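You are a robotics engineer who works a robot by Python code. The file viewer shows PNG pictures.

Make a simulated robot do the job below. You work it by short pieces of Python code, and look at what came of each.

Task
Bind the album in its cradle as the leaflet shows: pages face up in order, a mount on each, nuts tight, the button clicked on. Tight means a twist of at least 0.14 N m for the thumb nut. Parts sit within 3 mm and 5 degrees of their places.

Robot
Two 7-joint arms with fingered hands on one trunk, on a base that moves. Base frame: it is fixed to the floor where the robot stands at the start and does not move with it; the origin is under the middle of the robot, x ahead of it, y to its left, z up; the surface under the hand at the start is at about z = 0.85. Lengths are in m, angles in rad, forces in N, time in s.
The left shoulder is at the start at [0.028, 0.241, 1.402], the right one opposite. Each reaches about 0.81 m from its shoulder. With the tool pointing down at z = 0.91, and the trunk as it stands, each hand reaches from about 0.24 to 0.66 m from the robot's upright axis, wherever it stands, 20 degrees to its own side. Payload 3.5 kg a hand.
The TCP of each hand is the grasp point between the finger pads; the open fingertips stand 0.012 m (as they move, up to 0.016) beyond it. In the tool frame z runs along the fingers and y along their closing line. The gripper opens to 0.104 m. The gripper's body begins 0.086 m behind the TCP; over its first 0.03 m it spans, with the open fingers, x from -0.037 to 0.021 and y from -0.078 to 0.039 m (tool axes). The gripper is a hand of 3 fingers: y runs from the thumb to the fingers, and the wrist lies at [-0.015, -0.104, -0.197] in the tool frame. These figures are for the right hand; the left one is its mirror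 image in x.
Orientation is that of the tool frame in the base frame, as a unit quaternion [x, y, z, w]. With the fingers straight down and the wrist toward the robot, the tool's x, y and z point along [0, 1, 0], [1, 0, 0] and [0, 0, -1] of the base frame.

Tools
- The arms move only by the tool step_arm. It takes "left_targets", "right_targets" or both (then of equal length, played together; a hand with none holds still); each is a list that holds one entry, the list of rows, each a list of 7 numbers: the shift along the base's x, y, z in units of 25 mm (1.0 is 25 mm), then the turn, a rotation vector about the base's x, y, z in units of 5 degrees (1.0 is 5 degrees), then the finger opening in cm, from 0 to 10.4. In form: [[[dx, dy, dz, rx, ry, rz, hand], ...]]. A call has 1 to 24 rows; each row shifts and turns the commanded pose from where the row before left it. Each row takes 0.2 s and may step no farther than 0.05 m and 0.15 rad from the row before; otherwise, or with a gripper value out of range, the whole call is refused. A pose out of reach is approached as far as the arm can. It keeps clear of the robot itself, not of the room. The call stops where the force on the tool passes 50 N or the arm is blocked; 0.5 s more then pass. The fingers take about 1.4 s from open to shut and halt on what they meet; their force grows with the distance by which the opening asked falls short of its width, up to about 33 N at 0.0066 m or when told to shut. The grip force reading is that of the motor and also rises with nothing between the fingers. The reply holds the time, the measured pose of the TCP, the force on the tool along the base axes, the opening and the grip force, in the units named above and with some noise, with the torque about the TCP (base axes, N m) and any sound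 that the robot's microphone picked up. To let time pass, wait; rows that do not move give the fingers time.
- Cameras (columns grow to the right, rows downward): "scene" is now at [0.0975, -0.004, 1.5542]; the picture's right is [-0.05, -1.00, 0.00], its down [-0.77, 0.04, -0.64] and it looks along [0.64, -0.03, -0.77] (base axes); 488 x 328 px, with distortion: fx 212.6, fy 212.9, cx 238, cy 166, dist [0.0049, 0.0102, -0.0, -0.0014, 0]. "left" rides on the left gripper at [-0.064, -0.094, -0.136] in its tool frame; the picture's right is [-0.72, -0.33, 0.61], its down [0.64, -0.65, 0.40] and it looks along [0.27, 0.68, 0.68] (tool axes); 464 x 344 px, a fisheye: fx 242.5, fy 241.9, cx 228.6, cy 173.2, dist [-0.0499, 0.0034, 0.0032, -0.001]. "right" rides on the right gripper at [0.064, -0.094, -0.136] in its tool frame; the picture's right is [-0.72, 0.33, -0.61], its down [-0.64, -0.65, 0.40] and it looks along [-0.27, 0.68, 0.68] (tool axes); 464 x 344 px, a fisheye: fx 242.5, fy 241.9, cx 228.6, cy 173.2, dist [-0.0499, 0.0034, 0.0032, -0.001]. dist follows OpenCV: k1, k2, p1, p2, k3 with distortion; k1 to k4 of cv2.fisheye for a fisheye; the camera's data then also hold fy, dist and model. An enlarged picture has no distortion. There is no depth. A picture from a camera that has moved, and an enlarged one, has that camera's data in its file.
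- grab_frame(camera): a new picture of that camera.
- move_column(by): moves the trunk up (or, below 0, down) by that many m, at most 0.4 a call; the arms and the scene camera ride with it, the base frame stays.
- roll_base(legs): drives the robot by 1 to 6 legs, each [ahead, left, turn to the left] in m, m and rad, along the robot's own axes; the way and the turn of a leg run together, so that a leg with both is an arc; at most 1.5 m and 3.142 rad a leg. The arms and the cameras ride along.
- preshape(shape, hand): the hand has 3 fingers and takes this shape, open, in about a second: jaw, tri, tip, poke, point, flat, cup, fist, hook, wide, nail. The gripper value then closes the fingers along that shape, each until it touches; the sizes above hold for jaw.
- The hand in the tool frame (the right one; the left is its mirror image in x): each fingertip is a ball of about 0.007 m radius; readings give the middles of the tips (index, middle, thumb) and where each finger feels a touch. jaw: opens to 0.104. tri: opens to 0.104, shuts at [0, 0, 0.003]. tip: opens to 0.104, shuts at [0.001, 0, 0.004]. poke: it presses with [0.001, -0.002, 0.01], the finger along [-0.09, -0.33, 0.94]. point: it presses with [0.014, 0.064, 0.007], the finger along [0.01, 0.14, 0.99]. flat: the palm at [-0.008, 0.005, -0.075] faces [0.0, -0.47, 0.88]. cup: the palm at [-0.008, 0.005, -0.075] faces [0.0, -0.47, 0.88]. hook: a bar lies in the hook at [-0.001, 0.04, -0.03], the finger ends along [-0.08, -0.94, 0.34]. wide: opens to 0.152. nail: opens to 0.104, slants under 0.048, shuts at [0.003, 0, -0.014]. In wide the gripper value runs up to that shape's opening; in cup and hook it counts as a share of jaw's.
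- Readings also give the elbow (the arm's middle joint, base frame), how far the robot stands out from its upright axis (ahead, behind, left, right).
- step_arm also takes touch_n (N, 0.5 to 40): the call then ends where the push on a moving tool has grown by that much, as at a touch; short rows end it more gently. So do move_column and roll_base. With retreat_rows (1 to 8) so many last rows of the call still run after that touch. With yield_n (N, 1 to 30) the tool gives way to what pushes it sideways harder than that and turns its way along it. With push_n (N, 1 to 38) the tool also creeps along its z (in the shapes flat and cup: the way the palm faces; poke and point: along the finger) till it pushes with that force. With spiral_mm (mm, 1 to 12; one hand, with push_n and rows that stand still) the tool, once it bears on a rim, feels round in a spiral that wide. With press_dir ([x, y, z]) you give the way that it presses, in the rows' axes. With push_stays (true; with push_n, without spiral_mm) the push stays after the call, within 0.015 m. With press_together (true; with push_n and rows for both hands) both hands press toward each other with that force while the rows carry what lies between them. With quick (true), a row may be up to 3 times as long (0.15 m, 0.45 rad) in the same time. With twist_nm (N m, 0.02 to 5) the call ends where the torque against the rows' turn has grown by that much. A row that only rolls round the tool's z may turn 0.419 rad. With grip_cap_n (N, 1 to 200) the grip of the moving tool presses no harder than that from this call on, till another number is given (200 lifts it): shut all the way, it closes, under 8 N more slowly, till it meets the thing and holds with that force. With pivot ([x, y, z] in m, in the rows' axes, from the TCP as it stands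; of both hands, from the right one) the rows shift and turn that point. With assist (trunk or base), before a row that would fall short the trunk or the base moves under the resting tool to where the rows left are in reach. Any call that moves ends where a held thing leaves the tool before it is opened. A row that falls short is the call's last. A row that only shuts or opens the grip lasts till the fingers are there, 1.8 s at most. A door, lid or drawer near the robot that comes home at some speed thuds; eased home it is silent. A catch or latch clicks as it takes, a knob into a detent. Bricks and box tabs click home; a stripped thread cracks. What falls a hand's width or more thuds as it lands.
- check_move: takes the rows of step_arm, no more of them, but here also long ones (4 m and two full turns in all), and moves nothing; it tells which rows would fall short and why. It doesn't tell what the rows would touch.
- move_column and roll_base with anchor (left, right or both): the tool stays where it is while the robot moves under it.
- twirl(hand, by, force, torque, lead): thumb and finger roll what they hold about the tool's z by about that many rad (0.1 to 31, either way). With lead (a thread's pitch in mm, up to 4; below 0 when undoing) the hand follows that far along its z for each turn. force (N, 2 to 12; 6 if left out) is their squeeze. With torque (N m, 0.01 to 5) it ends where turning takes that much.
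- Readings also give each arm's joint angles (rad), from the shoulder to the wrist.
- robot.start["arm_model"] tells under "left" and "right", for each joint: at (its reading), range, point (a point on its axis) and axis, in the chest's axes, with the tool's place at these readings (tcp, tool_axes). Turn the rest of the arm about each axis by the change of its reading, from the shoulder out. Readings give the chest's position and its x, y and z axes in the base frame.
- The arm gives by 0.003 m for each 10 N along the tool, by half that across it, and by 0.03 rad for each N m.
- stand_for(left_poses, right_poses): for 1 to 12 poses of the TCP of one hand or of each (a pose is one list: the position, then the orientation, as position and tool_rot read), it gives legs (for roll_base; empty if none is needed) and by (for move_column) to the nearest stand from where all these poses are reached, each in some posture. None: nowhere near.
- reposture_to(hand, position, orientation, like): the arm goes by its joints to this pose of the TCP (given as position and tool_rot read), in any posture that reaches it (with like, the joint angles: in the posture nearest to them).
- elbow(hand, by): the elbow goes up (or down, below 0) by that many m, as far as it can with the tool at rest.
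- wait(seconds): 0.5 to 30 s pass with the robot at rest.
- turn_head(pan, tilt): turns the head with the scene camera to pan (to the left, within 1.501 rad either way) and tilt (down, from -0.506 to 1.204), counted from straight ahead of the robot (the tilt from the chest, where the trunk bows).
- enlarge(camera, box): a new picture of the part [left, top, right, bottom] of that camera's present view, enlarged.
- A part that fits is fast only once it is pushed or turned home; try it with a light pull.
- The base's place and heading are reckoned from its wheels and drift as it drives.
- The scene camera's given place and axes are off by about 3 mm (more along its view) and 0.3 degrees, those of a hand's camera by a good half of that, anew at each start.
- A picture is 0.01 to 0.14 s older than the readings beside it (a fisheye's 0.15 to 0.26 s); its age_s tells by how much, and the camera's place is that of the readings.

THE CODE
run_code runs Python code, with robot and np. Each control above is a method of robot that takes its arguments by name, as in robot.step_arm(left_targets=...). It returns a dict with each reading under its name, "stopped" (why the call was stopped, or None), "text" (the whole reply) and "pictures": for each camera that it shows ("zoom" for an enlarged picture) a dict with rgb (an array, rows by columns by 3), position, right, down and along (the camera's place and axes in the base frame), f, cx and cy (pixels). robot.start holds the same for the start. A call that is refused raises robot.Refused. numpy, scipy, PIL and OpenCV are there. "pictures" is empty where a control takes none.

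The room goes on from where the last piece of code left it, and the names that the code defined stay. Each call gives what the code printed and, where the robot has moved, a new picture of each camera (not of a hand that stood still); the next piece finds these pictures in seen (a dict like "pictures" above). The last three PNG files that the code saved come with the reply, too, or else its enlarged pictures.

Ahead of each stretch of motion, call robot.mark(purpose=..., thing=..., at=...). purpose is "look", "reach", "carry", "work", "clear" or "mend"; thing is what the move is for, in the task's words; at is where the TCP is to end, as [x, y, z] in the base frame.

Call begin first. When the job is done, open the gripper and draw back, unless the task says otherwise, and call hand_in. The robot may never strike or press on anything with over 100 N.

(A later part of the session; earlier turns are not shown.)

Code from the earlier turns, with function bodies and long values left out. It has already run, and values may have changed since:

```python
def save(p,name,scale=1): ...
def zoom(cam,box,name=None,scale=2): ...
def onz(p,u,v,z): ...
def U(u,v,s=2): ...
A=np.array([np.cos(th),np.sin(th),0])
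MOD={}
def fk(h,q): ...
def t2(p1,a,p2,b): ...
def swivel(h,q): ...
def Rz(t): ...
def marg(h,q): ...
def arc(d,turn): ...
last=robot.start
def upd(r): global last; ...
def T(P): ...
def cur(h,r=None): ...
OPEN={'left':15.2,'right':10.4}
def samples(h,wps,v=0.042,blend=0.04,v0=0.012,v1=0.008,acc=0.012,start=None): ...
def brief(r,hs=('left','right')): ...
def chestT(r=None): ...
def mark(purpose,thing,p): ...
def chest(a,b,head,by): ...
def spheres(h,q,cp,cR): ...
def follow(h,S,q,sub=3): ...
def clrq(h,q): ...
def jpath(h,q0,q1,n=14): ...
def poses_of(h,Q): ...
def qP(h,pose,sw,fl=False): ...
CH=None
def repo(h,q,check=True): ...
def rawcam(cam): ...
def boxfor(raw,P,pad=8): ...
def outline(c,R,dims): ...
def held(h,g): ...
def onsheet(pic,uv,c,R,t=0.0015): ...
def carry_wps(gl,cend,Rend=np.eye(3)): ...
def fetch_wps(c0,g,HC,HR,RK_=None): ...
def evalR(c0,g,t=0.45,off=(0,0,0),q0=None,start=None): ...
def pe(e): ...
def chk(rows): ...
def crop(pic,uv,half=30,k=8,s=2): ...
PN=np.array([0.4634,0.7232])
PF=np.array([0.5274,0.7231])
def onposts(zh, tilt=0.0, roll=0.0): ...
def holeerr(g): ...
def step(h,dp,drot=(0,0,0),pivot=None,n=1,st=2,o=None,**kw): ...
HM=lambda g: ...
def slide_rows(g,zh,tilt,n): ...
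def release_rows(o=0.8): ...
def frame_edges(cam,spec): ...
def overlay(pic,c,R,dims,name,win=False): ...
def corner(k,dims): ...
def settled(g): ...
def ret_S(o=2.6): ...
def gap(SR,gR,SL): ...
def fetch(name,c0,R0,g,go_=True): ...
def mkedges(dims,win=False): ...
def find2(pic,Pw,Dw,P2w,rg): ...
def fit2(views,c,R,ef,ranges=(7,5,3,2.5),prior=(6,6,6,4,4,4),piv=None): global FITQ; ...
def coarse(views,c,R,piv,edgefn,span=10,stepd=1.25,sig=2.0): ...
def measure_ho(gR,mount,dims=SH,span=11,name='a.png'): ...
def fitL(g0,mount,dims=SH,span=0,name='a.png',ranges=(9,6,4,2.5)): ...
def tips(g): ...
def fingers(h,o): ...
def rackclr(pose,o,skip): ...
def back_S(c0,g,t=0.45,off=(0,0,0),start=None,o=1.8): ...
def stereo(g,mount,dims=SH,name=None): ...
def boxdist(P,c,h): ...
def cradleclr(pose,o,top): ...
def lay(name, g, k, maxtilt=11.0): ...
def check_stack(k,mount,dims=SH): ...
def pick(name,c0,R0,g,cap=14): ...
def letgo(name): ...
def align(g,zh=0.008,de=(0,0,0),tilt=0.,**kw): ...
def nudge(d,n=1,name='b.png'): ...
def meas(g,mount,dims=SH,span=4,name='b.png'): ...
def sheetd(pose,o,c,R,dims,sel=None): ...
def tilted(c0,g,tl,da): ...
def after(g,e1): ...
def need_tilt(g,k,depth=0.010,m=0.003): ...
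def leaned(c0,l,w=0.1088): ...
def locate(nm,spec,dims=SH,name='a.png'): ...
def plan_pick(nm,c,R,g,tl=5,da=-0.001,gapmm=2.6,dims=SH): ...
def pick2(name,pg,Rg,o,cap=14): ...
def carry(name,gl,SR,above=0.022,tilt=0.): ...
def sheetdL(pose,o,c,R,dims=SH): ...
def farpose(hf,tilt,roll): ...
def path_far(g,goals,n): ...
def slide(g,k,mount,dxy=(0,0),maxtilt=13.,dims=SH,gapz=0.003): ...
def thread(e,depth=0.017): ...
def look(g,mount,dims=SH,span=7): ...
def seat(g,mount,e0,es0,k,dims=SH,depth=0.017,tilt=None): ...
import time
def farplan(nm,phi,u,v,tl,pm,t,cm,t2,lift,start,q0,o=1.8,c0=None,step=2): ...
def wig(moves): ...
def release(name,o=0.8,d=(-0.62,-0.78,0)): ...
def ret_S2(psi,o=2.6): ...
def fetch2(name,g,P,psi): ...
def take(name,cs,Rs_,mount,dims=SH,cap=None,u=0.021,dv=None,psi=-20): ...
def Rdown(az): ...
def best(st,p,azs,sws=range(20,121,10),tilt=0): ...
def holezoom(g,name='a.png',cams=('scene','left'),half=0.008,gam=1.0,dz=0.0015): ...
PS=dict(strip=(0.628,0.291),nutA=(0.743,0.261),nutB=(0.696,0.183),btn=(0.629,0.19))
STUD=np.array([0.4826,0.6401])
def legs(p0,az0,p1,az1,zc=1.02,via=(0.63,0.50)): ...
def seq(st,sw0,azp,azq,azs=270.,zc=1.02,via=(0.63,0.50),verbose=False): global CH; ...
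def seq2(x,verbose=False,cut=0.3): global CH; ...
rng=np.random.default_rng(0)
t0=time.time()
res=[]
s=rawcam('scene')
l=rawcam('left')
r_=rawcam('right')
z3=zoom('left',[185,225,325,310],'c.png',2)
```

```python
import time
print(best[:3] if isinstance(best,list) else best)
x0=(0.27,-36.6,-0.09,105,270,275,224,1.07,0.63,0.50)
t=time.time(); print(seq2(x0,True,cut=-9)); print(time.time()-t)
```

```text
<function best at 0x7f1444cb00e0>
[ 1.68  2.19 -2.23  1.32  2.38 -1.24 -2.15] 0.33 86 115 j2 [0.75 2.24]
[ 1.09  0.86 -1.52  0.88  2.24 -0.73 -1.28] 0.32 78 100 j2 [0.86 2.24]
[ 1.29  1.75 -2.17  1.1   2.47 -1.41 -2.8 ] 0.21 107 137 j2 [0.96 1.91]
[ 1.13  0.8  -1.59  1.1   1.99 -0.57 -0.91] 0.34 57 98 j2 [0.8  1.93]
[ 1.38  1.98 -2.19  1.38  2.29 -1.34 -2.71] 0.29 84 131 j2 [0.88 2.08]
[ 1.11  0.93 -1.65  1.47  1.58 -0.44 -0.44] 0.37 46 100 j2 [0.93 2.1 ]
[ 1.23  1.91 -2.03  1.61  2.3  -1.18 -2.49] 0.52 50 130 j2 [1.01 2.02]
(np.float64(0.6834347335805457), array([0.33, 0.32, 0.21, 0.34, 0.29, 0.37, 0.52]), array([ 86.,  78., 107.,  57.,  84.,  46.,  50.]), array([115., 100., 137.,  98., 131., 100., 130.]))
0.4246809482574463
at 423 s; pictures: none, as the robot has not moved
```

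```python
def static(h,st,p,az,sws=range(30,150,10)):
    global CH; CH=chest(*st); out=[]
    for sw in sws:
        for fl in (False,True):
            q=qP(h,(p,Rdown(az)),sw,fl)
            if q is None: continue
            out.append((min(marg(h,q)/0.3,clrq(h,q)/0.035,1.5),sw,fl))
    CH=None
    return max(out) if out else (-9,0,0)
t=time.time(); res=[]
for b in np.arange(0.25,0.80,0.05):
    for hd in range(-10,80,10):
        for by in (-0.2,-0.09,0.0):
            st=(0.088,b,np.radians(hd),by)
            s=static('right',st,np.r_[PS['strip'],0.874],174.4)
            s2=static('right',st,np.r_[PS['strip'],0.874],-5.6)
            if max(s[0],s2[0])>0.3: res.append((round(max(s[0],s2[0]),2),round(b,2),hd,by,np.round(s,2).tolist(),np.round(s2,2).tolist()))
res.sort(reverse=True)
for r in res[:30]: print(r)
print(len(res),time.time()-t)
```

```text
(1.5, np.float64(0.7), 50, -0.09, [1.5, 140.0, 1.0], [-0.77, 40.0, 0.0])
(1.5, np.float64(0.65), 50, -0.09, [1.5, 140.0, 1.0], [-0.73, 30.0, 0.0])
(1.5, np.float64(0.65), 40, -0.09, [1.5, 140.0, 1.0], [-0.77, 30.0, 0.0])
(1.5, np.float64(0.6), 60, 0.0, [1.5, 140.0, 1.0], [-0.75, 140.0, 0.0])
(1.5, np.float64(0.6), 50, -0.09, [1.5, 140.0, 1.0], [-0.77, 30.0, 0.0])
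(1.5, np.float64(0.6), 40, -0.09, [1.5, 130.0, 1.0], [-0.79, 30.0, 0.0])
(1.5, np.float64(0.6), 30, -0.09, [1.5, 130.0, 1.0], [-0.75, 120.0, 0.0])
(1.5, np.float64(0.55), 70, 0.0, [1.5, 110.0, 1.0], [-0.73, 140.0, 0.0])
(1.5, np.float64(0.55), 60, 0.0, [1.5, 140.0, 1.0], [-0.65, 140.0, 0.0])
(1.5, np.float64(0.55), 50, 0.0, [1.5, 140.0, 1.0], [-0.59, 140.0, 0.0])
(1.5, np.float64(0.55), 50, -0.09, [1.5, 130.0, 1.0], [-0.78, 110.0, 0.0])
(1.5, np.float64(0.55), 40, -0.09, [1.5, 130.0, 1.0], [-0.75, 100.0, 0.0])
(1.5, np.float64(0.5), 70, 0.0, [1.5, 100.0, 1.0], [-0.62, 140.0, 0.0])
(1.5, np.float64(0.5), 60, 0.0, [1.5, 140.0, 1.0], [-0.52, 140.0, 0.0])
(1.5, np.float64(0.5), 50, 0.0, [1.5, 140.0, 1.0], [-0.45, 140.0, 0.0])
(1.5, np.float64(0.5), 50, -0.09, [1.5, 130.0, 1.0], [-0.73, 90.0, 0.0])
(1.5, np.float64(0.5), 40, 0.0, [1.5, 140.0, 1.0], [-0.44, 140.0, 0.0])
(1.5, np.float64(0.5), 40, -0.09, [1.5, 120.0, 1.0], [-0.63, 130.0, 1.0])
(1.5, np.float64(0.5), 30, -0.09, [1.5, 120.0, 1.0], [-0.64, 130.0, 1.0])
(1.5, np.float64(0.45), 70, 0.0, [1.5, 140.0, 1.0], [-0.47, 140.0, 0.0])
(1.5, np.float64(0.45), 60, 0.0, [1.5, 140.0, 1.0], [-0.37, 140.0, 0.0])
(1.5, np.float64(0.45), 50, 0.0, [1.5, 140.0, 1.0], [-0.33, 140.0, 0.0])
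(1.5, np.float64(0.45), 50, -0.09, [1.5, 120.0, 1.0], [-0.74, 40.0, 0.0])
(1.5, np.float64(0.45), 40, 0.0, [1.5, 130.0, 1.0], [-0.34, 140.0, 0.0])
(1.5, np.float64(0.45), 40, -0.09, [1.5, 120.0, 1.0], [-0.42, 130.0, 1.0])
(1.5, np.float64(0.45), 30, -0.09, [1.5, 120.0, 1.0], [-0.49, 130.0, 1.0])
(1.5, np.float64(0.4), 70, 0.0, [1.5, 140.0, 1.0], [-0.31, 140.0, 0.0])
(1.5, np.float64(0.4), 60, 0.0, [1.5, 140.0, 1.0], [-0.23, 140.0, 0.0])
(1.5, np.float64(0.4), 60, -0.09, [1.5, 130.0, 1.0], [-0.59, 120.0, 0.0])
(1.5, np.float64(0.4), 50, 0.0, [1.5, 140.0, 1.0], [-0.22, 140.0, 0.0])
106 18.66312551498413
at 423 s; pictures: none, as the robot has not moved
```

```python
def legs3(p0,az0,p1,az1,zc=1.02,via=(0.63,0.50)):
    P=lambda xy,z:np.r_[xy[:2],z]
    return [(P(p0,p0[2]+0.07),Rdown(az0)),(P(via,zc),Rdown((az0+az1)/2)),(P(p1,p1[2]+0.06),Rdown(az1)),(np.array(p1),Rdown(az1))]
def seq3(x,verbose=False,cut=0.3,h='right',fl=True):
    global CH; b,hd,by,sw0,azs,azp,azq,zc,va,vb=x; CH=chest(0.088,b,np.radians(hd),by)
    try:
        stops=[(np.r_[PS['strip'],0.874],174.4),(np.r_[(PN+PF)/2,0.935],azs),(np.r_[PS['nutA'],0.868],azp),(np.r_[PF,0.93],azq),(np.r_[PS['nutB'],0.868],azp),(np.r_[PN,0.93],azq),(np.r_[PS['btn'],0.868],azp),(np.r_[STUD,0.928],azq)]
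        q=qP(h,(stops[0][0],Rdown(174.4)),sw0,fl)
        if q is None: return -9,
        sc=min(marg(h,q)/0.3,clrq(h,q)/0.035)
        if verbose: print(np.round(q,2),round(marg(h,q),2),round(1000*clrq(h,q)))
        if sc<cut: return sc-8,
        m=[];c=[];sw=[]
        for i,((p0,a0),(p1,a1)) in enumerate(zip(stops[:-1],stops[1:])):
            S=samples(h,legs3(p0,a0,p1,a1,zc,(va,vb)),v=0.07,v0=0.05,v1=0.05,blend=0.05,start=(p0,Rdown(a0))); Q=follow(h,S,q,1); q=Q[-1]
            err=np.linalg.norm(CH[0]+CH[1]@fk(h,q)[0]-p1)
            m.append(min(marg(h,y) for y in Q)-10*max(0,err-0.002)); c.append(min(clrq(h,y) for y in Q)); sw.append(swivel(h,q)); sc=min(sc,m[-1]/0.3,c[-1]/0.035)
            if verbose: print(np.round(q,2),round(m[-1],2),round(1000*c[-1]),round(sw[-1]),'j2',np.round([Q[:,1].min(),Q[:,1].max()],2),'j6',np.round([Q[:,5].min(),Q[:,5].max()],2))
            if sc<cut: return sc-7+i,
        return sc,np.round(m,2),np.round(1000*np.array(c)),np.round(sw)
    finally: CH=None
rng=np.random.default_rng(1); t=time.time(); R3=[]; n=0
while time.time()-t<50:
    azs=rng.choice([90,270]); fl=bool(rng.integers(2))
    x=(rng.uniform(0.35,0.75),rng.uniform(10,75),rng.choice([-0.09,-0.09,-0.04,0,-0.14]),rng.uniform(85,145),azs,rng.uniform(40,200),rng.uniform(20,200),rng.uniform(0.98,1.08),rng.uniform(0.58,0.68),0.5)
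    s=seq3(x,fl=fl); n+=1; R3.append((s[0],fl,x,s[1:]))
R3.sort(key=lambda r:-r[0]); print(n)
for r in R3[:14]: print(round(r[0],2),r[1],np.round(r[2],2).tolist(),r[3])
```

```text
1612
0.5 False [0.38, 39.49, -0.09, 109.09, 90.0, 120.49, 120.11, 1.01, 0.61, 0.5] (array([0.46, 0.15, 0.31, 0.15, 0.27, 0.22, 0.39]), array([72., 40., 56., 62., 69., 65., 53.]), array([116., 117., 101., 128., 108., 129., 112.]))
-3.84 False [0.38, 43.1, -0.04, 92.87, 90.0, 87.51, 88.76, 1.02, 0.62, 0.5] ()
-4.0 False [0.35, 50.52, 0.0, 95.86, 90.0, 91.32, 93.48, 0.98, 0.58, 0.5] ()
-4.21 False [0.57, 32.81, -0.14, 104.15, 90.0, 47.08, 68.32, 1.01, 0.65, 0.5] ()
-4.95 False [0.35, 35.98, -0.09, 99.0, 90.0, 42.63, 113.06, 1.07, 0.65, 0.5] ()
-5.75 False [0.37, 38.27, -0.14, 104.45, 90.0, 130.67, 164.38, 1.03, 0.67, 0.5] ()
-5.76 False [0.41, 20.91, -0.14, 122.21, 90.0, 87.44, 172.0, 1.07, 0.63, 0.5] ()
-5.79 True [0.58, 30.89, -0.14, 130.84, 270.0, 54.25, 128.79, 1.08, 0.63, 0.5] ()
-5.84 False [0.48, 35.21, -0.14, 110.82, 90.0, 107.02, 129.43, 1.0, 0.61, 0.5] ()
-5.86 False [0.38, 43.45, -0.04, 108.83, 90.0, 49.65, 143.94, 1.04, 0.6, 0.5] ()
-5.9 False [0.41, 27.75, -0.14, 97.32, 90.0, 98.27, 71.72, 0.99, 0.67, 0.5] ()
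-6.0 False [0.4, 38.48, 0.0, 113.22, 90.0, 58.47, 58.81, 1.03, 0.62, 0.5] ()
-6.35 False [0.5, 67.2, -0.04, 94.54, 90.0, 42.95, 37.95, 1.03, 0.64, 0.5] ()
-6.35 False [0.54, 38.91, -0.09, 110.06, 90.0, 96.38, 125.78, 1.04, 0.66, 0.5] ()
at 423 s; pictures: none, as the robot has not moved
```

```python
print(seq3(R3[0][2],True,fl=False))
def opt(f,x,sig,T_=45,lo=None,hi=None):
    t=time.time(); x=np.array(x,float); s=f(x,-9); n=0
    while time.time()-t<T_:
        y=x+rng.normal(size=len(x))*np.array(sig)*rng.choice([0.3,1])*(rng.random(len(x))<0.6)
        if lo is not None: y=np.clip(y,lo,hi)
        r=f(y,s[0]); n+=1
        if r[0]>s[0]: x,s=y,r
    print(n); return x,s
xr,sr=opt(lambda y,c:seq3(y,cut=c,fl=False),R3[0][2],[0.03,6,0.02,5,0,12,12,0.02,0.02,0])
print(np.round(xr,3).tolist()); print(seq3(xr,True,fl=False))
```

```text
[ 1.19  0.98 -1.74  1.09  2.1  -1.43 -2.42] 0.57 67
[ 1.55  0.21 -2.11  1.28  1.37 -0.4   0.42] 0.46 72 116 j2 [0.21 1.07] j6 [-1.49 -0.4 ]
[ 1.09  0.85 -1.73  0.35  2.61 -1.4  -2.21] 0.15 40 117 j2 [0.25 1.16] j6 [-1.4  -0.46]
[ 1.38  0.13 -1.83  0.74  2.23 -0.8  -1.12] 0.31 56 101 j2 [0.13 1.13] j6 [-1.38 -0.76]
[ 1.11  1.15 -1.9   0.75  2.71 -1.24 -2.28] 0.15 62 128 j2 [0.2  1.33] j6 [-1.24 -0.77]
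[ 1.45  0.16 -1.96  1.08  2.13 -0.59 -0.82] 0.27 69 108 j2 [0.16 1.35] j6 [-1.23 -0.59]
[ 1.26  1.37 -2.07  1.26  2.64 -0.95 -2.18] 0.22 65 129 j2 [0.2  1.49] j6 [-1.01 -0.61]
[ 1.52  0.43 -2.05  1.43  2.04 -0.48 -0.76] 0.39 53 112 j2 [0.43 1.51] j6 [-1.02 -0.48]
(np.float64(0.5011695864967274), array([0.46, 0.15, 0.31, 0.15, 0.27, 0.22, 0.39]), array([72., 40., 56., 62., 69., 65., 53.]), array([116., 117., 101., 128., 108., 129., 112.]))
289
[0.305, 43.141, -0.086, 101.274, 90.0, 122.583, 95.154, 0.933, 0.613, 0.5]
[ 1.11  0.9  -1.58  1.04  2.03 -1.45 -2.31] 0.55 60
[ 1.41  0.07 -1.9   0.9   1.56 -0.52  0.07] 0.47 53 104 j2 [0.07 0.99] j6 [-1.5  -0.52]
[ 1.05  0.87 -1.49  0.51  2.39 -1.31 -2.06] 0.38 50 104 j2 [0.12 1.04] j6 [-1.32 -0.55]
[ 1.35  0.03 -1.79  0.64  1.87 -0.6  -0.45] 0.43 45 99 j2 [0.03 1.05] j6 [-1.33 -0.59]
[ 0.97  1.17 -1.59  0.9   2.5  -1.15 -2.1 ] 0.36 67 116 j2 [0.11 1.3 ] j6 [-1.16 -0.59]
[ 1.43  0.05 -1.98  0.96  1.61 -0.48  0.05] 0.43 58 108 j2 [0.05 1.32] j6 [-1.17 -0.48]
[ 1.01  1.36 -1.73  1.35  2.48 -0.88 -2.  ] 0.38 56 121 j2 [0.09 1.45] j6 [-0.93 -0.51]
[ 1.52  0.33 -2.08  1.4   1.27 -0.4   0.42] 0.48 42 113 j2 [0.33 1.46] j6 [-0.94 -0.4 ]
(np.float64(1.1875403167491665), array([0.47, 0.38, 0.43, 0.36, 0.43, 0.38, 0.48]), array([53., 50., 45., 67., 58., 56., 42.]), array([104., 104.,  99., 116., 108., 121., 113.]))
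at 423 s; pictures: none, as the robot has not moved
```

```python
def seq4(x,verbose=False,cut=0.3,h='right',ret=False):
    global CH; b,hd,sw0,pA,pB,pC,qA,qB,qC,zc,va=x; CH=chest(0.088,b,np.radians(hd),-0.09)
    try:
        stops=[(np.r_[PS['strip'],0.874],174.4),(np.r_[(PN+PF)/2,0.935],90),(np.r_[PS['nutA'],0.868],pA),(np.r_[PF,0.93],qA),(np.r_[PS['nutB'],0.868],pB),(np.r_[PN,0.93],qB),(np.r_[PS['btn'],0.868],pC),(np.r_[STUD,0.928],qC)]
        q=qP(h,(stops[0][0],Rdown(174.4)),sw0)
        if q is None: return -9,
        sc=min(marg(h,q)/0.3,clrq(h,q)/0.04); QQ=[q]
        if verbose: print(np.round(q,2),round(marg(h,q),2),round(1000*clrq(h,q)))
        if sc<cut: return sc-8,
        m=[];c=[];sw=[]
        for i,((p0,a0),(p1,a1)) in enumerate(zip(stops[:-1],stops[1:])):
            S=samples(h,legs3(p0,a0,p1,a1,zc,(va,0.5)),v=0.07,v0=0.05,v1=0.05,blend=0.05,start=(p0,Rdown(a0))); Q=follow(h,S,q,1); q=Q[-1]; QQ.append(q)
            err=np.linalg.norm(CH[0]+CH[1]@fk(h,q)[0]-p1)
            m.append(min(marg(h,y) for y in Q)-10*max(0,err-0.002)); c.append(min(clrq(h,y) for y in Q)); sw.append(swivel(h,q)); sc=min(sc,m[-1]/0.3,c[-1]/0.04)
            if verbose: print(np.round(q,2),round(m[-1],2),round(1000*c[-1]),round(sw[-1]),'j2',np.round([Q[:,1].min(),Q[:,1].max()],2),'j6',np.round([Q[:,5].min(),Q[:,5].max()],2))
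            if sc<cut: return sc-7+i,
        if ret: return QQ
        return sc,np.round(m,2),np.round(1000*np.array(c)),np.round(sw)
    finally: CH=None
x4,s4=opt(lambda y,c:seq4(y,cut=c),[0.305,43,101,105,120,120,95,95,95,0.985,0.613],[0.02,4,4,8,10,10,10,10,10,0.01,0.02],T_=50,lo=[0.2,20,80,85,60,60,60,60,60,0.98,0.56],hi=[0.5,70,130,108,170,170,150,150,150,1.03,0.68])
print(np.round(x4,3).tolist()); print(seq4(x4,True))
for h in ('left','right'):
    q=np.array(last[h+'_joint angles']); S,rad,E=spheres(h,q,*chestT()); print(h,'sw',swivel(h,q),'elbow',E,'\n',np.round(S[-9:],3),cur(h))
```

```text
267
[0.288, 43.493, 103.17, 108.0, 143.222, 119.973, 78.506, 92.948, 98.664, 1.001, 0.64]
[ 1.16  0.87 -1.65  1.02  2.08 -1.43 -2.29] 0.57 61
[ 1.43 -0.01 -1.96  0.77  1.73 -0.51 -0.04] 0.4 54 108 j2 [-0.01  0.96] j6 [-1.48 -0.51]
[ 1.07  0.96 -1.6   0.7   2.51 -1.06 -1.83] 0.35 56 110 j2 [0.05 1.12] j6 [-1.06 -0.54]
[ 1.43 -0.03 -2.04  0.7   1.66 -0.49  0.22] 0.37 55 113 j2 [-0.03  1.14] j6 [-1.04 -0.48]
[ 1.07  1.03 -1.66  0.72  2.39 -1.38 -2.33] 0.44 61 114 j2 [0.03 1.17] j6 [-1.39 -0.53]
[ 1.47 -0.03 -2.07  0.86  1.76 -0.45  0.04] 0.37 63 114 j2 [-0.03  1.19] j6 [-1.39 -0.45]
[ 1.13  1.36 -1.86  1.4   2.51 -0.82 -1.94] 0.35 63 122 j2 [0.01 1.45] j6 [-0.88 -0.48]
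[ 1.58  0.25 -2.18  1.3   1.59 -0.32  0.16] 0.39 47 120 j2 [0.25 1.46] j6 [-0.9  -0.32]
(np.float64(1.1704802518155732), array([0.4 , 0.35, 0.37, 0.44, 0.37, 0.35, 0.39]), array([54., 56., 55., 61., 63., 63., 47.]), array([108., 110., 113., 114., 114., 122., 120.]))
left sw 54.44342145484495 elbow [-0.0466  0.6036  1.0801] 
 [[0.191 0.626 1.054]
 [0.23  0.63  1.05 ]
 [0.231 0.609 1.064]
 [0.229 0.651 1.036]
 [0.271 0.611 1.018]
 [0.313 0.684 1.028]
 [0.321 0.605 0.981]
 [0.358 0.587 0.948]
 [0.406 0.571 0.949]] (array([0.4195, 0.5675, 0.9502]), array([[-0.308 , -0.0259,  0.951 ],
       [-0.9374, -0.1626, -0.308 ],
       [ 0.1626, -0.9864,  0.0258]]))
right sw 46.59236035086951 elbow [ 0.3533 -0.2199  1.1433] 
 [[ 0.53  -0.119  1.27 ]
 [ 0.56  -0.102  1.291]
 [ 0.541 -0.092  1.304]
 [ 0.578 -0.113  1.278]
 [ 0.579 -0.052  1.279]
 [ 0.604 -0.043  1.359]
 [ 0.609  0.003  1.279]
 [ 0.63   0.049  1.265]
 [ 0.622  0.098  1.273]] (array([0.6201, 0.1126, 1.2758]), array([[ 0.5803,  0.7973, -0.1662],
       [-0.0326,  0.2266,  0.9734],
       [ 0.8137, -0.5595,  0.1575]]))
at 423 s; pictures: none, as the robot has not moved
```

```python
x4=[0.30,43,103,105,135,120,85,93,98,1.0,0.63]; print(seq4(x4,True)); QQ=seq4(x4,ret=True,cut=-9)
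ST3=(0.086,0.30,np.radians(43),-0.09)
qr=np.array(last['right_joint angles']); ql=np.array(last['left_joint angles'])
for t in np.linspace(0,1,6):
    CH=chest(0.0835+t*0.0025,0.1865+t*0.1135,np.radians(34.2+8.8*t),-0.09)
    S,rad,E=spheres('left',ql,*CH)
    print(round(t,1),'clr R %.0f L %.0f'%(1000*clrq('right',qr),1000*clrq('left',ql)),'left tip',np.round(S[-1],3),'cam',np.round(S[-4],3))
CH=chest(*ST3)
cam=CH[0]+CH[1]@(chestT()[1].T@(T(s['position'])-chestT()[0])) if isinstance(s,dict) else None
s=rawcam('scene'); cam=CH[0]+CH[1]@(chestT()[1].T@(T(s['position'])-chestT()[0])); print('cam',cam)
def los(q,P,h='right'):
    S,rad,E=spheres(h,q,*CH); d=P-cam; L=np.linalg.norm(d); d=d/L; u=np.clip((S-cam)@d,0,L); return np.round(1000*(np.linalg.norm(S-cam-u[:,None]*d,axis=1)-rad)).astype(int)
print(los(QQ[1],np.r_[PN,0.93])); print(los(QQ[1],np.r_[PF,0.93]))
for zz in (0.95,1.0,1.05,1.1):
  for sw in (80,90,103):
    q1=qP('right',(np.r_[PS['strip'],zz],Rdown(174.4)),sw); Q=jpath('right',qr,q1,20); P=np.array([p[0] for p in poses_of('right',Q)])
    print(zz,sw,np.round(q1,2),'clr',round(1000*min(clrq('right',q) for q in Q)),'end clr',round(1000*clrq('right',q1)),'tcp range',np.round(P.min(0),2),np.round(P.max(0),2))
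CH=None
```

```text
[ 1.15  0.89 -1.63  1.04  2.07 -1.44 -2.3 ] 0.57 61
[ 1.44  0.04 -1.95  0.87  1.65 -0.51  0.04] 0.44 55 107 j2 [0.04 0.98] j6 [-1.49 -0.51]
[ 1.07  1.   -1.62  0.75  2.53 -1.01 -1.8 ] 0.33 53 111 j2 [0.09 1.16] j6 [-1.01 -0.54]
[ 1.42  0.02 -1.97  0.75  1.73 -0.5  -0.  ] 0.41 52 109 j2 [0.02 1.18] j6 [-1.  -0.5]
[ 1.06  1.09 -1.67  0.79  2.45 -1.3  -2.25] 0.41 64 116 j2 [0.08 1.23] j6 [-1.31 -0.54]
[ 1.48  0.01 -2.07  0.95  1.67 -0.44  0.12] 0.41 65 114 j2 [0.01 1.25] j6 [-1.31 -0.44]
[ 1.14  1.36 -1.88  1.39  2.52 -0.83 -1.97] 0.34 57 122 j2 [0.05 1.46] j6 [-0.89 -0.48]
[ 1.59  0.28 -2.18  1.36  1.48 -0.32  0.26] 0.39 48 119 j2 [0.28 1.47] j6 [-0.91 -0.32]
(np.float64(1.1069162908117363), array([0.44, 0.33, 0.41, 0.41, 0.41, 0.34, 0.39]), array([55., 53., 52., 64., 65., 57., 48.]), array([107., 111., 109., 116., 114., 122., 119.]))
0.0 clr R 124 L 156 left tip [0.404 0.569 0.95 ] cam [0.311 0.682 1.029]
0.2 clr R 99 L 189 left tip [0.392 0.601 0.95 ] cam [0.296 0.711 1.029]
0.4 clr R 75 L 221 left tip [0.381 0.633 0.95 ] cam [0.281 0.74  1.029]
0.6 clr R 54 L 254 left tip [0.369 0.665 0.95 ] cam [0.266 0.769 1.029]
0.8 clr R 36 L 286 left tip [0.356 0.696 0.95 ] cam [0.25  0.797 1.029]
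1.0 clr R 27 L 317 left tip [0.344 0.727 0.95 ] cam [0.235 0.824 1.029]
cam [0.1711 0.3743 1.4638]
[236 222 211 202 197 196 198 198 180 162 145 130 117 106  99  75 120  76  20  40  24  14]
[235 219 205 194 185 180 178 178 157 136 116  97  81  68  59  35  78  32 -17  -1  -2   2]
0.95 80 [ 0.96  0.97 -1.07  1.25  1.81 -1.72 -2.09] clr -29 end clr 52 tcp range [0.57 0.29 0.95] [0.63 0.37 1.28]
0.95 90 [ 1.13  1.01 -1.35  1.25  1.95 -1.62 -2.12] clr -27 end clr 74 tcp range [0.55 0.29 0.95] [0.63 0.39 1.28]
0.95 103 [ 1.37  1.01 -1.74  1.25  2.13 -1.5  -2.18] clr -28 end clr 100 tcp range [0.52 0.29 0.95] [0.63 0.42 1.28]
1.0 80 [ 1.06  1.04 -1.1   1.34  1.89 -1.78 -2.01] clr -23 end clr 73 tcp range [0.56 0.29 1.  ] [0.63 0.37 1.28]
1.0 90 [ 1.26  1.07 -1.41  1.34  2.01 -1.67 -2.05] clr -23 end clr 96 tcp range [0.54 0.29 1.  ] [0.63 0.39 1.28]
1.0 103 [ 1.54  1.06 -1.84  1.34  2.18 -1.54 -2.12] clr -25 end clr 100 tcp range [0.51 0.29 1.  ] [0.63 0.42 1.28]
1.05 80 [ 1.2   1.08 -1.15  1.4   1.97 -1.83 -1.93] clr -20 end clr 89 tcp range [0.55 0.29 1.05] [0.63 0.38 1.28]
1.05 90 [ 1.43  1.11 -1.49  1.4   2.09 -1.73 -1.99] clr -21 end clr 89 tcp range [0.53 0.29 1.05] [0.63 0.4  1.28]
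1.05 103 [ 1.73  1.09 -1.94  1.4   2.25 -1.6  -2.07] clr -24 end clr 89 tcp range [0.5  0.29 1.05] [0.63 0.42 1.28]
1.1 80 [ 1.36  1.11 -1.23  1.43  2.05 -1.89 -1.87] clr -20 end clr 97 tcp range [0.54 0.29 1.1 ] [0.63 0.38 1.28]
1.1 90 [ 1.61  1.12 -1.59  1.43  2.17 -1.79 -1.94] clr -20 end clr 97 tcp range [0.53 0.29 1.09] [0.63 0.4  1.28]
1.1 103 [ 1.92  1.09 -2.05  1.43  2.32 -1.67 -2.03] clr -24 end clr 97 tcp range [0.5  0.29 1.09] [0.63 0.43 1.28]
at 423 s; pictures: none, as the robot has not moved
```

```python
for zz in (0.98,1.02,1.06):
  for sw in (80,90,103,115):
    CH=chest(*ST3); q1=qP('right',(np.r_[PS['strip'],zz],Rdown(174.4)),sw)
    dr=[]
    for t in np.linspace(0,1,6):
        CH=chest(0.0835+t*0.0025,0.1865+t*0.1135,np.radians(34.2+8.8*t),-0.09); dr.append(clrq('right',q1))
    CH=None
    Q=jpath('right',qr,q1,20); P=np.array([p[0] for p in poses_of('right',Q)])
    SS=np.array([spheres('right',q,*chestT())[0] for q in Q])
    print(zz,sw,np.round(q1,2),'clr',round(1000*min(clrq('right',q) for q in Q)),'drive clr',round(1000*min(dr)),'tcp range',np.round(P.min(0),2),np.round(P.max(0),2),'max a',SS[:,:,0].max().round(2))
print([round(1000*clrq('right',q)) for q in Q])
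```

```text
0.98 80 [ 1.02  1.01 -1.08  1.31  1.85 -1.75 -2.04] clr 30 drive clr 55 tcp range [0.57 0.1  0.98] [0.62 0.19 1.28] max a 0.74
0.98 90 [ 1.21  1.05 -1.38  1.31  1.98 -1.65 -2.07] clr 29 drive clr 82 tcp range [0.55 0.1  0.98] [0.62 0.21 1.28] max a 0.74
0.98 103 [ 1.47  1.04 -1.8   1.31  2.16 -1.52 -2.14] clr 22 drive clr 100 tcp range [0.53 0.1  0.98] [0.62 0.24 1.28] max a 0.74
0.98 115 [ 1.69  1.   -2.15  1.31  2.33 -1.42 -2.23] clr -4 drive clr 100 tcp range [0.5  0.1  0.98] [0.62 0.27 1.28] max a 0.74
1.02 80 [ 1.11  1.06 -1.11  1.37  1.92 -1.8  -1.98] clr 40 drive clr 75 tcp range [0.56 0.1  1.02] [0.62 0.19 1.28] max a 0.74
1.02 90 [ 1.33  1.09 -1.44  1.37  2.04 -1.69 -2.02] clr 37 drive clr 84 tcp range [0.55 0.1  1.02] [0.62 0.21 1.28] max a 0.74
1.02 103 [ 1.62  1.07 -1.88  1.37  2.21 -1.57 -2.1 ] clr 12 drive clr 84 tcp range [0.52 0.1  1.02] [0.62 0.24 1.28] max a 0.74
1.02 115 [ 1.84  1.01 -2.24  1.37  2.37 -1.46 -2.19] clr -15 drive clr 84 tcp range [0.49 0.1  1.01] [0.62 0.27 1.28] max a 0.74
1.06 80 [ 1.23  1.09 -1.17  1.41  1.98 -1.84 -1.92] clr 44 drive clr 79 tcp range [0.56 0.1  1.06] [0.62 0.2  1.28] max a 0.74
1.06 90 [ 1.46  1.11 -1.51  1.41  2.1  -1.74 -1.98] clr 29 drive clr 79 tcp range [0.54 0.1  1.06] [0.62 0.22 1.28] max a 0.74
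1.06 103 [ 1.77  1.09 -1.96  1.41  2.26 -1.61 -2.06] clr 4 drive clr 79 tcp range [0.51 0.1  1.06] [0.62 0.25 1.28] max a 0.74
1.06 115 [ 1.99  1.02 -2.32  1.41  2.42 -1.51 -2.16] clr -21 drive clr 79 tcp range [0.48 0.1  1.05] [0.62 0.27 1.28] max a 0.74
[122, 98, 77, 58, 42, 34, 26, 25, 19, 2, -13, -21, -9, -5, 2, 15, 30, 47, 64, 81]
at 423 s; pictures: none, as the robot has not moved
```

```python
CH=chest(*ST3); qh=qP('right',(np.r_[PS['strip']+np.array([0.0,0.0]),1.0],Rdown(174.4)),98); CH=None
print(np.round(qh,2))
def bez(q0,qa,qb,q1,n):
    t=np.linspace(0,1,n)[:,None]; return (1-t)**3*q0+3*(1-t)**2*t*qa+3*(1-t)*t*t*qb+t**3*q1
def sc_path(x,cut=-9,verbose=False,ret=False,n=16):
    qa=qr+(qh-qr)/3+x[:7]; qb=qr+2*(qh-qr)/3+x[7:]
    Q0=bez(qr,qa,qb,qh,n); S=poses_of('right',Q0)
    if ret: return S
    Q=follow('right',S,qr,2)
    c=min(clrq('right',q) for q in Q); m=min(marg('right',q) for q in Q); sw=swivel('right',Q[-1])
    P=np.array([p[0] for p in S]); L=np.linalg.norm(np.diff(P,axis=0),axis=1).sum()
    amax=max(spheres('right',q,*chestT())[0][:,0].max() for q in Q[::3])
    e=np.abs(Q[-1]-qh).max()
    s=min(c/0.06,1)+min(m/0.25,1)-max(0,abs(sw-98)-3)/20-L*0.5-max(0,amax-0.78)*20-max(0,e-0.6)-10*max(0,0.99-P[:,2].min())
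    if verbose: print('clr',round(c*1000),'marg',round(m,2),'sw',[round(swivel('right',q)) for q in Q],'L',round(L,2),'amax',round(amax,2),np.round(Q[-1],2)); print(np.round(P,2))
    return s,
sc_path(np.zeros(14),verbose=True)
xp,sp=opt(lambda y,c:sc_path(y),np.zeros(14),[0.25]*14,T_=50)
print(sp); sc_path(xp,verbose=True)
```

```text
[ 1.44  1.07 -1.67  1.34  2.12 -1.59 -2.09]
clr -16 marg 0.0 sw [49, 51, 52, 51, 50, 49, 48, 47, 47, 48, 49, 50, 52, 54, 57] L 0.44 amax 0.72 [ 0.76  0.87 -0.53  1.34  1.59 -2.01 -1.96]
[[0.62 0.11 1.28]
 [0.61 0.14 1.25]
 [0.6  0.17 1.23]
 [0.58 0.19 1.2 ]
 [0.57 0.21 1.18]
 [0.55 0.22 1.15]
 [0.54 0.23 1.13]
 [0.54 0.23 1.11]
 [0.54 0.23 1.08]
 [0.54 0.22 1.06]
 [0.55 0.21 1.04]
 [0.56 0.19 1.03]
 [0.57 0.17 1.01]
 [0.59 0.15 1.01]
 [0.6  0.12 1.  ]
 [0.62 0.1  1.  ]]
292
(np.float64(1.123547930501525),)
clr 90 marg 0.25 sw [37, 27, 20, 20, 28, 37, 41, 51, 62, 70, 74, 77, 81, 86, 94] L 1.66 amax 0.68 [ 1.36  1.07 -1.55  1.34  2.07 -1.63 -2.07]
[[0.62 0.11 1.28]
 [0.59 0.12 1.42]
 [0.55 0.1  1.52]
 [0.53 0.08 1.58]
 [0.51 0.07 1.63]
 [0.5  0.09 1.67]
 [0.49 0.15 1.69]
 [0.48 0.23 1.7 ]
 [0.46 0.32 1.68]
 [0.45 0.41 1.62]
 [0.46 0.48 1.54]
 [0.5  0.51 1.43]
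 [0.55 0.49 1.31]
 [0.61 0.42 1.19]
 [0.64 0.28 1.07]
 [0.62 0.1  1.  ]]
at 423 s; pictures: none, as the robot has not moved
```

```python
for pp in [(0.64,0.11,1.12),(0.66,0.11,1.12),(0.66,0.11,1.18),(0.64,0.11,1.2),(0.68,0.11,1.2)]:
  for az in (165,140):
    o=[]
    for sw in (60,75,90,105,115):
        q1=qP('right',(np.array(pp),Rdown(az)),sw)
        if q1 is None: o.append(None); continue
        Q=jpath('right',qr,q1,20); o.append((round(1000*min(clrq('right',q) for q in Q)),round(marg('right',q1),2)))
    print(pp,az,o)
p0,R0=cur('right')
for sw in (60,75,90,105):
    q=qP('right',(p0,R0),sw); print(sw,np.round(q,2),round(marg('right',q),2),'elbow z',spheres('right',q,*chestT())[2].round(3))
    S=poses_of('right',jpath('right',q,qh,16)); Q=follow('right',S,q,2)
    print('    clr',round(1000*min(clrq('right',y) for y in Q)),'marg',round(min(marg('right',y) for y in Q),2),[round(swivel('right',y)) for y in Q[::2]],np.round(Q[-1],2))
```

```text
(0.64, 0.11, 1.12) 165 [(39, np.float64(-0.13)), (46, np.float64(0.03)), (37, np.float64(0.17)), (8, np.float64(0.29)), (-13, np.float64(0.23))]
(0.64, 0.11, 1.12) 140 [(61, np.float64(0.11)), (63, np.float64(0.27)), (51, np.float64(0.42)), (23, np.float64(0.36)), (3, np.float64(0.07))]
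(0.66, 0.11, 1.12) 165 [(33, np.float64(-0.15)), (38, np.float64(-0.01)), (35, np.float64(0.12)), (16, np.float64(0.24)), (-8, np.float64(0.28))]
(0.66, 0.11, 1.12) 140 [(55, np.float64(0.09)), (57, np.float64(0.24)), (50, np.float64(0.38)), (28, np.float64(0.41)), (4, np.float64(0.14))]
(0.66, 0.11, 1.18) 165 [(37, np.float64(-0.22)), (39, np.float64(-0.08)), (35, np.float64(0.04)), (23, np.float64(0.14)), (4, np.float64(0.2))]
(0.66, 0.11, 1.18) 140 [(57, np.float64(0.02)), (58, np.float64(0.17)), (51, np.float64(0.29)), (38, np.float64(0.33)), (23, np.float64(0.07))]
(0.64, 0.11, 1.2) 165 [(44, np.float64(-0.21)), (47, np.float64(-0.07)), (42, np.float64(0.05)), (30, np.float64(0.16)), (16, np.float64(0.16))]
(0.64, 0.11, 1.2) 140 [(64, np.float64(0.03)), (64, np.float64(0.18)), (54, np.float64(0.31)), (42, np.float64(0.23)), (32, np.float64(-0.02))]
(0.68, 0.11, 1.2) 165 [(27, np.float64(-0.27)), (30, np.float64(-0.15)), (25, np.float64(-0.05)), (17, np.float64(0.04)), (8, np.float64(0.09))]
(0.68, 0.11, 1.2) 140 [(50, np.float64(-0.03)), (50, np.float64(0.1)), (44, np.float64(0.21)), (32, np.float64(0.3)), (23, np.float64(0.13))]
60 [-0.6   1.01  0.95  2.15  2.03 -0.78  1.48] 0.37 elbow z [ 0.346 -0.25   1.19 ]
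    clr -2 marg 0.0 [62, 65, 64, 58, 55, 54, 56, 59] [ 0.78  0.88 -0.56  1.34  1.62 -2.01 -1.96]
75 [-1.    1.12  1.16  2.15  2.3  -0.59  1.27] 0.15 elbow z [ 0.342 -0.271  1.249]
    clr 12 marg 0.04 [76, 79, 84, 75, 66, 62, 62, 63] [ 0.82  0.92 -0.65  1.34  1.67 -1.96 -1.96]
90 [-1.53  1.18  1.51  2.15  2.75 -0.45  0.88] -0.38 elbow z [ 0.343 -0.277  1.311]
    clr 9 marg 0.0 [82, 82, 84, 82, 72, 65, 63, 63] [ 0.82  0.92 -0.66  1.34  1.68 -1.96 -1.96]
105 [-2.09  1.15  1.89  2.15 -2.91 -0.43  0.31] -0.94 elbow z [ 0.351 -0.268  1.373]
    clr -44 marg 0.0 [75, 68, 28, -19, -59, -30, 16, 39] [ 0.69  0.7  -0.21  1.33 -1.8   2.01  1.15]
at 423 s; pictures: none, as the robot has not moved
```

```python
G0=np.r_[PS['strip'],0.874]
def hov(x,cut=-9,verbose=False):
    global CH
    a,b,z,az,sw=x; cs=[]
    for d in (0,-20,12):
        q=qP('right',(np.array([a,b,z]),Rdown(az)),sw+d)
        if q is None: return -9,
        if d==0: q1=q
        cs.append(min(clrq('right',y) for y in jpath('right',qr,q,14)))
    sc=min(cs)/0.06
    if sc<cut: return sc,
    dr=[]
    for t in (0.33,0.67,1):
        CH=chest(0.0835+t*0.0025,0.1865+t*0.1135,np.radians(34.2+8.8*t),-0.09); dr.append(clrq('right',q1))
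    try:
        f=fk('right',q1); p1=CH[0]+CH[1]@f[0]; R1=CH[1]@f[1]
        S=samples('right',[(G0+[0,0,0.05],Rdown(174.4)),(G0,Rdown(174.4))],v=0.05,v0=0.04,v1=0.04,start=(p1,R1)); Q=follow('right',S,q1,1)
        c=min(clrq('right',y) for y in Q); m=min(marg('right',y) for y in Q); se=swivel('right',Q[-1])
    finally: CH=None
    if verbose: print('path clr',np.round(1000*np.array(cs)),'drive',np.round(1000*np.array(dr)),'p1',p1,'clr',c,'marg',m,'sw end',se,np.round(q1,2),np.round(Q[-1],2))
    return min(sc,min(dr)/0.06,c/0.05,m/0.3,1.3)-max(0,abs(se-101)-3)/30,
xh,sh=opt(lambda y,c:hov(y,c),[0.64,0.11,1.12,120,90],[0.02,0.03,0.03,10,5],T_=35,lo=[0.55,-0.05,1.0,40,60],hi=[0.74,0.3,1.25,170,120])
print(np.round(xh,3),sh); hov(xh,verbose=True)
```

```text
462
[ 0.689  0.087  1.173 82.352 79.946] (np.float64(1.117162532788767),)
path clr [85. 99. 67.] drive [164. 149. 147.] p1 [0.6974 0.2919 1.1738] clr 0.058476090659436805 marg 0.5108431361966133 sw end 101.92870825717506 [ 1.63  1.43 -1.38  1.63  1.97 -1.25 -0.67] [ 1.14  0.88 -1.61  1.03  2.05 -1.45 -2.31]
at 423 s; pictures: none, as the robot has not moved
```

```python
q1=qP('right',(np.array([0.689,0.087,1.173]),Rdown(82.4)),80)
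Q=jpath('right',qr,q1,14); SS=np.array([spheres('right',q,*chestT())[0] for q in Q]); print('max a',SS[:,:,0].max(),'min z tcp',min(p[0][2] for p in poses_of('right',Q)))
mark('reach','spine strip',np.r_[PS['strip'],0.865])
r=upd(robot.preshape(shape='nail',hand='right')); OPEN['right']=r['right_opening']*100; print(r['right_opening'],r['right_fingertips'])
r=repo('right',q1)
```

```text
max a 0.707665676353283 min z tcp 1.172934300296553
0.1025 [[0.0004, 0.0571, 0.0025], [-0.0092, -0.0035, -0.0433], [-0.0004, -0.0586, 0.0025]]
t=427.7 stopped: None []
  right p [0.6901 0.0871 1.174 ] F [-0.1 -0.   0.9] M [0.01 0.01 0.05] open 0.1033 grip 0.1 sw 78 marg 0.74 clr 179
   q [1.452, 1.426, -1.19, 1.621, 1.953, -1.264, -0.674] asked [ 1.63  1.43 -1.38  1.62  1.97 -1.25 -0.67]
at 428 s; pictures: scene, right
```

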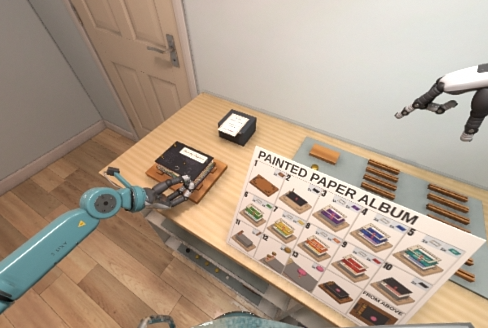

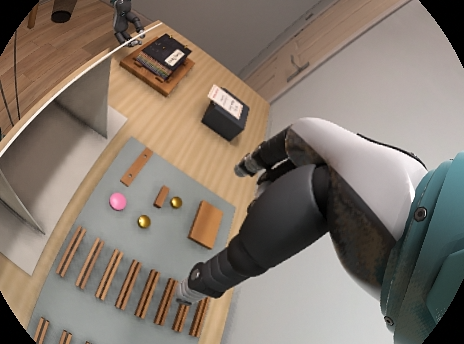

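```python
zA=zoom('right',[100,140,200,240],'a.png',2)
zS=zoom('scene',[140,135,220,195],'b.png',2)
zL=zoom('left',[320,45,440,165],'c.png',2)
```

```text
at 428 s; pictures: a.png, b.png, c.png
```

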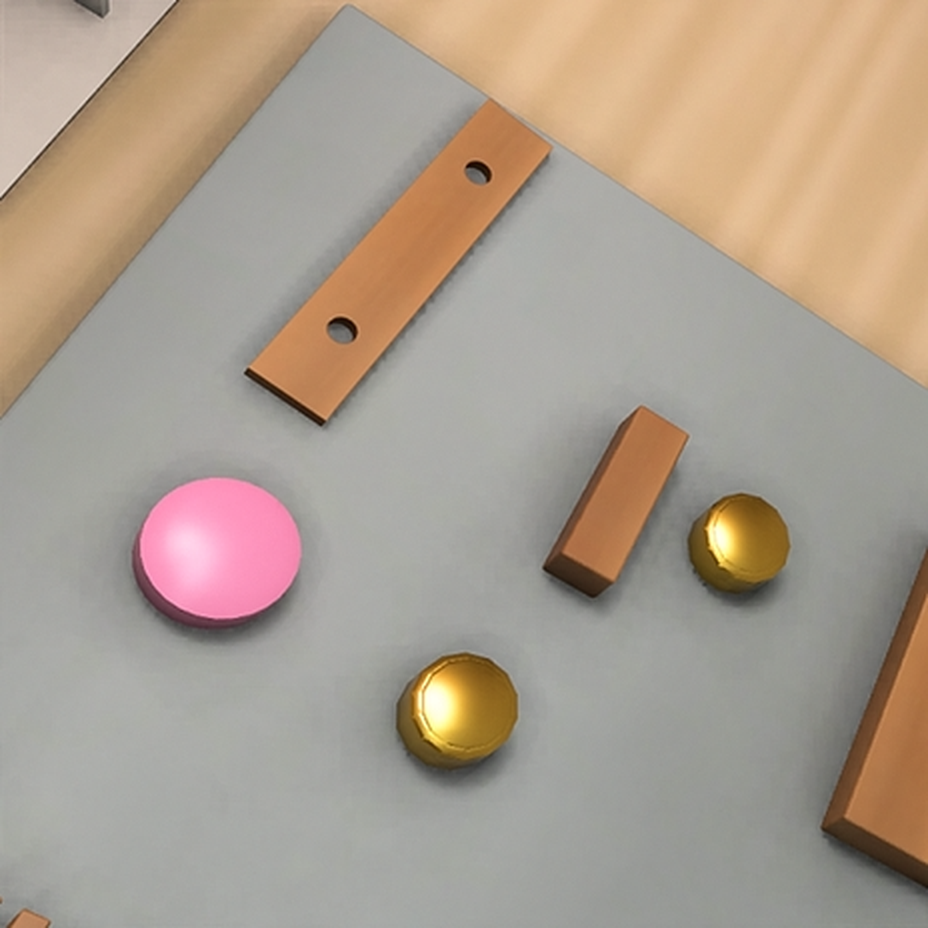

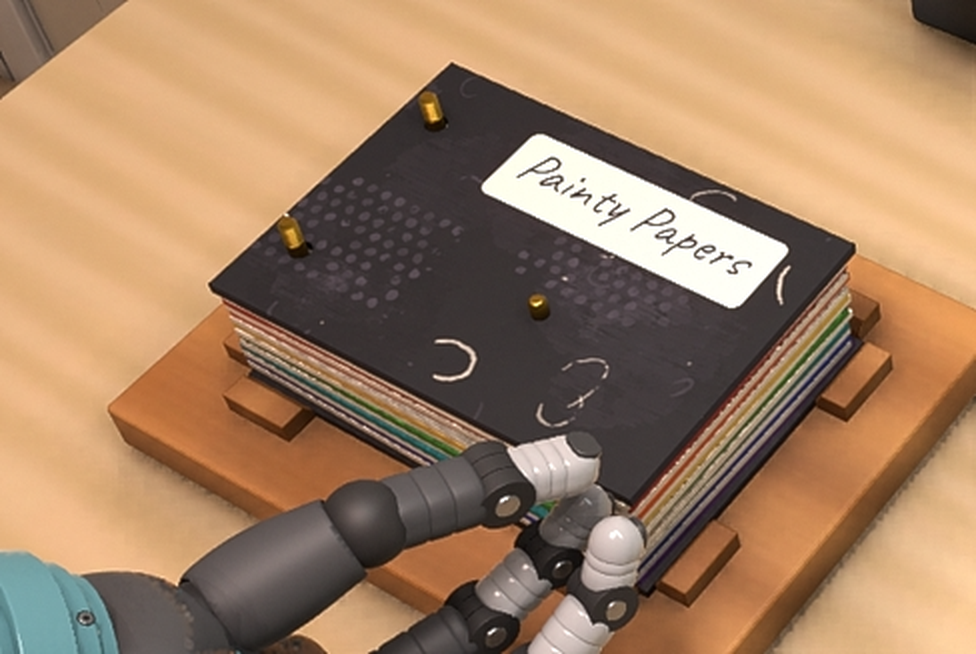

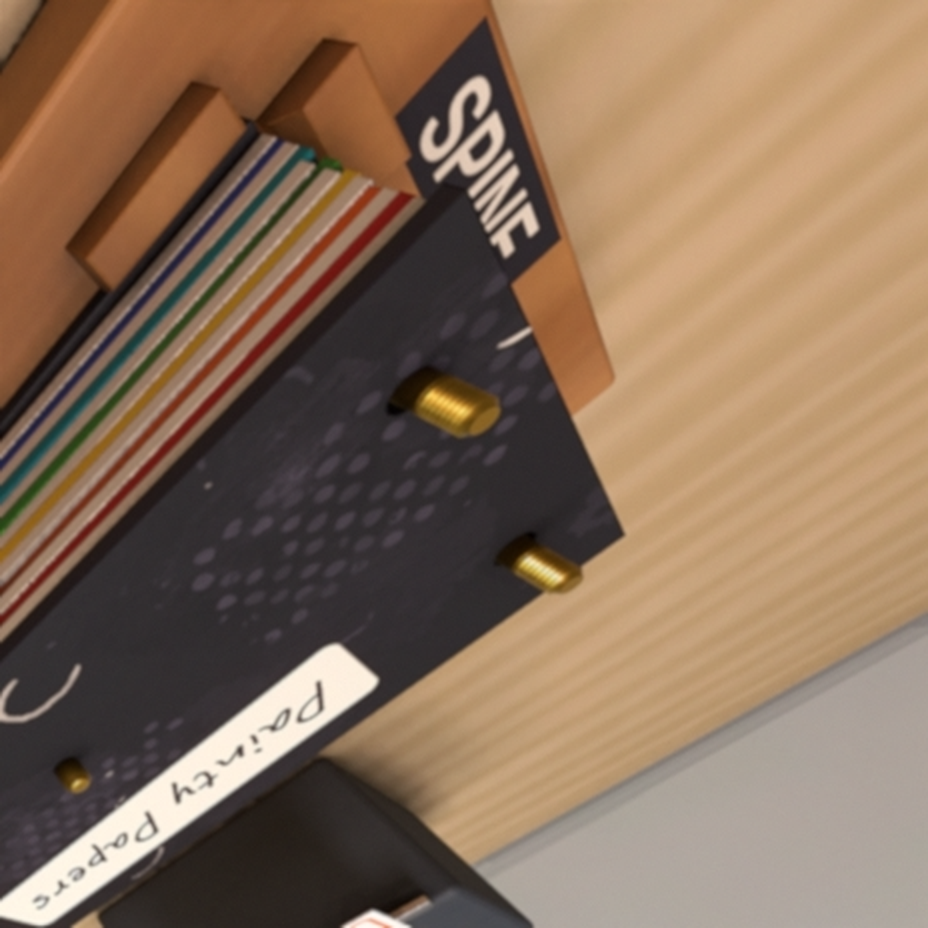

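```python
print('hole1',t2(zA,(478,172),z3,(352,296))); print('hole2',t2(zA,(342,330),z3,(246,367)))
oz=lambda p,uv,z:T(onz(p,*U(*uv),z))
for z in (0.860,0.863,0.866):
    h1,h2=oz(zA,(478,172),z),oz(zA,(342,330),z); print(z,h1,h2,np.linalg.norm(h1-h2))
print([oz(zA,c,0.863) for c in [(489,98),(552,147),(327,420),(246,369)]])
print('btn',t2(zA,(220,548),z3,(174,444)),'nutB',t2(zA,(463,703),z3,(291,445)),'nutA',t2(zA,(746,535),z3,(478,376)))
print('block',[oz(zA,c,0.873) for c in [(642,405),(689,435),(612,583),(562,552)]], t2(zA,(642,405),z3,(430,378)))
print('ped',oz(zA,(822,828),0.86),oz(zA,(838,818),0.875))
LMS={'PN':(287,222),'PF':(428,96),'stud':(538,298),'c1':(452,63),'c2':(209,286),'c3':(857,245),'cr':(108,410)}
LM={k:oz(zS,v,{'PN':0.9322,'PF':0.9322,'stud':0.926,'cr':0.872}.get(k,0.92)) for k,v in LMS.items()}; print(LM)
print(t2(zS,(287,222),zL,(487,420)),t2(zS,(428,96),zL,(572,581)),t2(zS,(538,298),zL,(80,784)))
```

```text
hole1 (array([0.6328, 0.3217, 0.8598]), 0.1)
hole2 (array([0.6267, 0.2574, 0.8602]), 0.2)
0.86 [0.6328 0.3216 0.86  ] [0.6269 0.2577 0.86  ] 0.06418270350970112
0.863 [0.6327 0.3195 0.863 ] [0.6268 0.256  0.863 ] 0.06375281266234878
0.866 [0.6326 0.3173 0.866 ] [0.6267 0.2543 0.866 ] 0.06332292181499637
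[array([0.6241, 0.3428, 0.863 ]), array([0.6455, 0.3407, 0.863 ]), array([0.6358, 0.2325, 0.863 ]), array([0.6138, 0.2335, 0.863 ])]
btn (array([0.6316, 0.19  , 0.8658]), 0.2) nutB (array([0.6967, 0.1842, 0.8666]), 0.5) nutA (array([0.7435, 0.2631, 0.8671]), 0.2)
block [array([0.7005, 0.2774, 0.873 ]), array([0.7156, 0.2772, 0.873 ]), array([0.7149, 0.2277, 0.873 ]), array([0.6999, 0.2282, 0.873 ])] (array([0.7008, 0.2776, 0.8731]), 0.4)
ped [0.7984 0.2032 0.86  ] [0.7954 0.2009 0.875 ]
{'PN': array([0.4637, 0.7235, 0.9322]), 'PF': array([0.5285, 0.7239, 0.9322]), 'stud': array([0.4837, 0.6409, 0.926 ]), 'c1': array([0.5527, 0.7386, 0.92  ]), 'c2': array([0.4378, 0.7358, 0.92  ]), 'c3': array([0.5562, 0.5737, 0.92  ]), 'cr': array([0.4051, 0.7677, 0.872 ])}
(array([0.4632, 0.7225, 0.9325]), 0.6) (array([0.5285, 0.7235, 0.9313]), 0.9) (array([0.4829, 0.6401, 0.9255]), 1.2)
at 428 s; pictures: none, as the robot has not moved
```

```python
PS.update(strip=(0.6298,0.2896),nutA=(0.7435,0.2631),nutB=(0.6967,0.1842),btn=(0.6316,0.190))
x,y,hd=last['robot x, y, heading']; pb=T([x,y,0]); hT=hd-np.arctan2(A[1],A[0]); print(pb,np.degrees(hT))
d=Rz(-hT)[:2,:2]@(np.array([0.085,0.30])-pb[:2]); leg=[float(v) for v in arc(d,np.radians(43)-hT)]; print(leg)
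mark('reach','spine strip',(0.697,0.292,1.174))
r=upd(robot.roll_base(legs=[leg])); brief(r)
x,y,hd=last['robot x, y, heading']; print(T([x,y,0]),np.degrees(hd-np.arctan2(A[1],A[0])))
```

```text
[0.0837 0.1865 0.    ] 34.24792251475911
[0.07196038398755901, 0.08794538470627229, 0.15275256850711894]
t=429.5 stopped: None []
  left p [0.3582 0.7251 0.9502] F [-0.3 -0.3  0.9] M [ 0.    0.   -0.03] open 0.007 grip 0.2 sw 54 marg 0.80 clr 317
  right p [0.6985 0.2922 1.1718] F [0.5 0.4 0.2] M [ 0.01 -0.01  0.  ] open 0.1033 grip 0.0 sw 78 marg 0.74 clr 143
[0.0874 0.2962 0.    ] 42.89958522123454
at 429 s; pictures: scene, right, left
```

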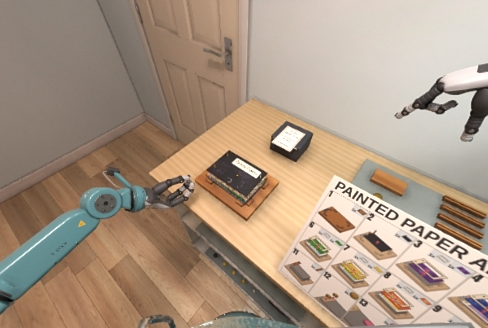

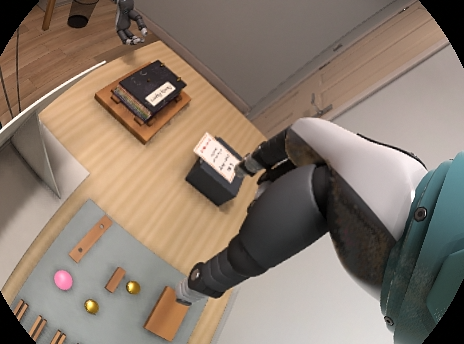

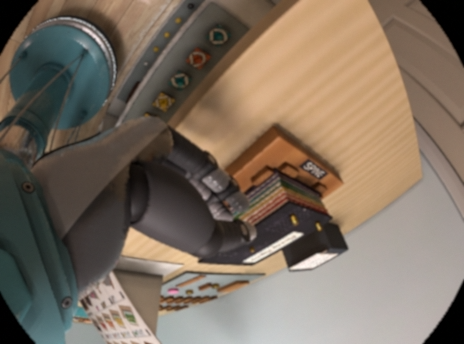

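```python
zB=zoom('right',[45,210,155,320],'a.png',2)
zS2=zoom('scene',[192,145,282,205],'b.png',2)
zL2=zoom('left',[270,185,340,255],'c.png',2)
```

```text
at 429 s; pictures: a.png, b.png, c.png
```

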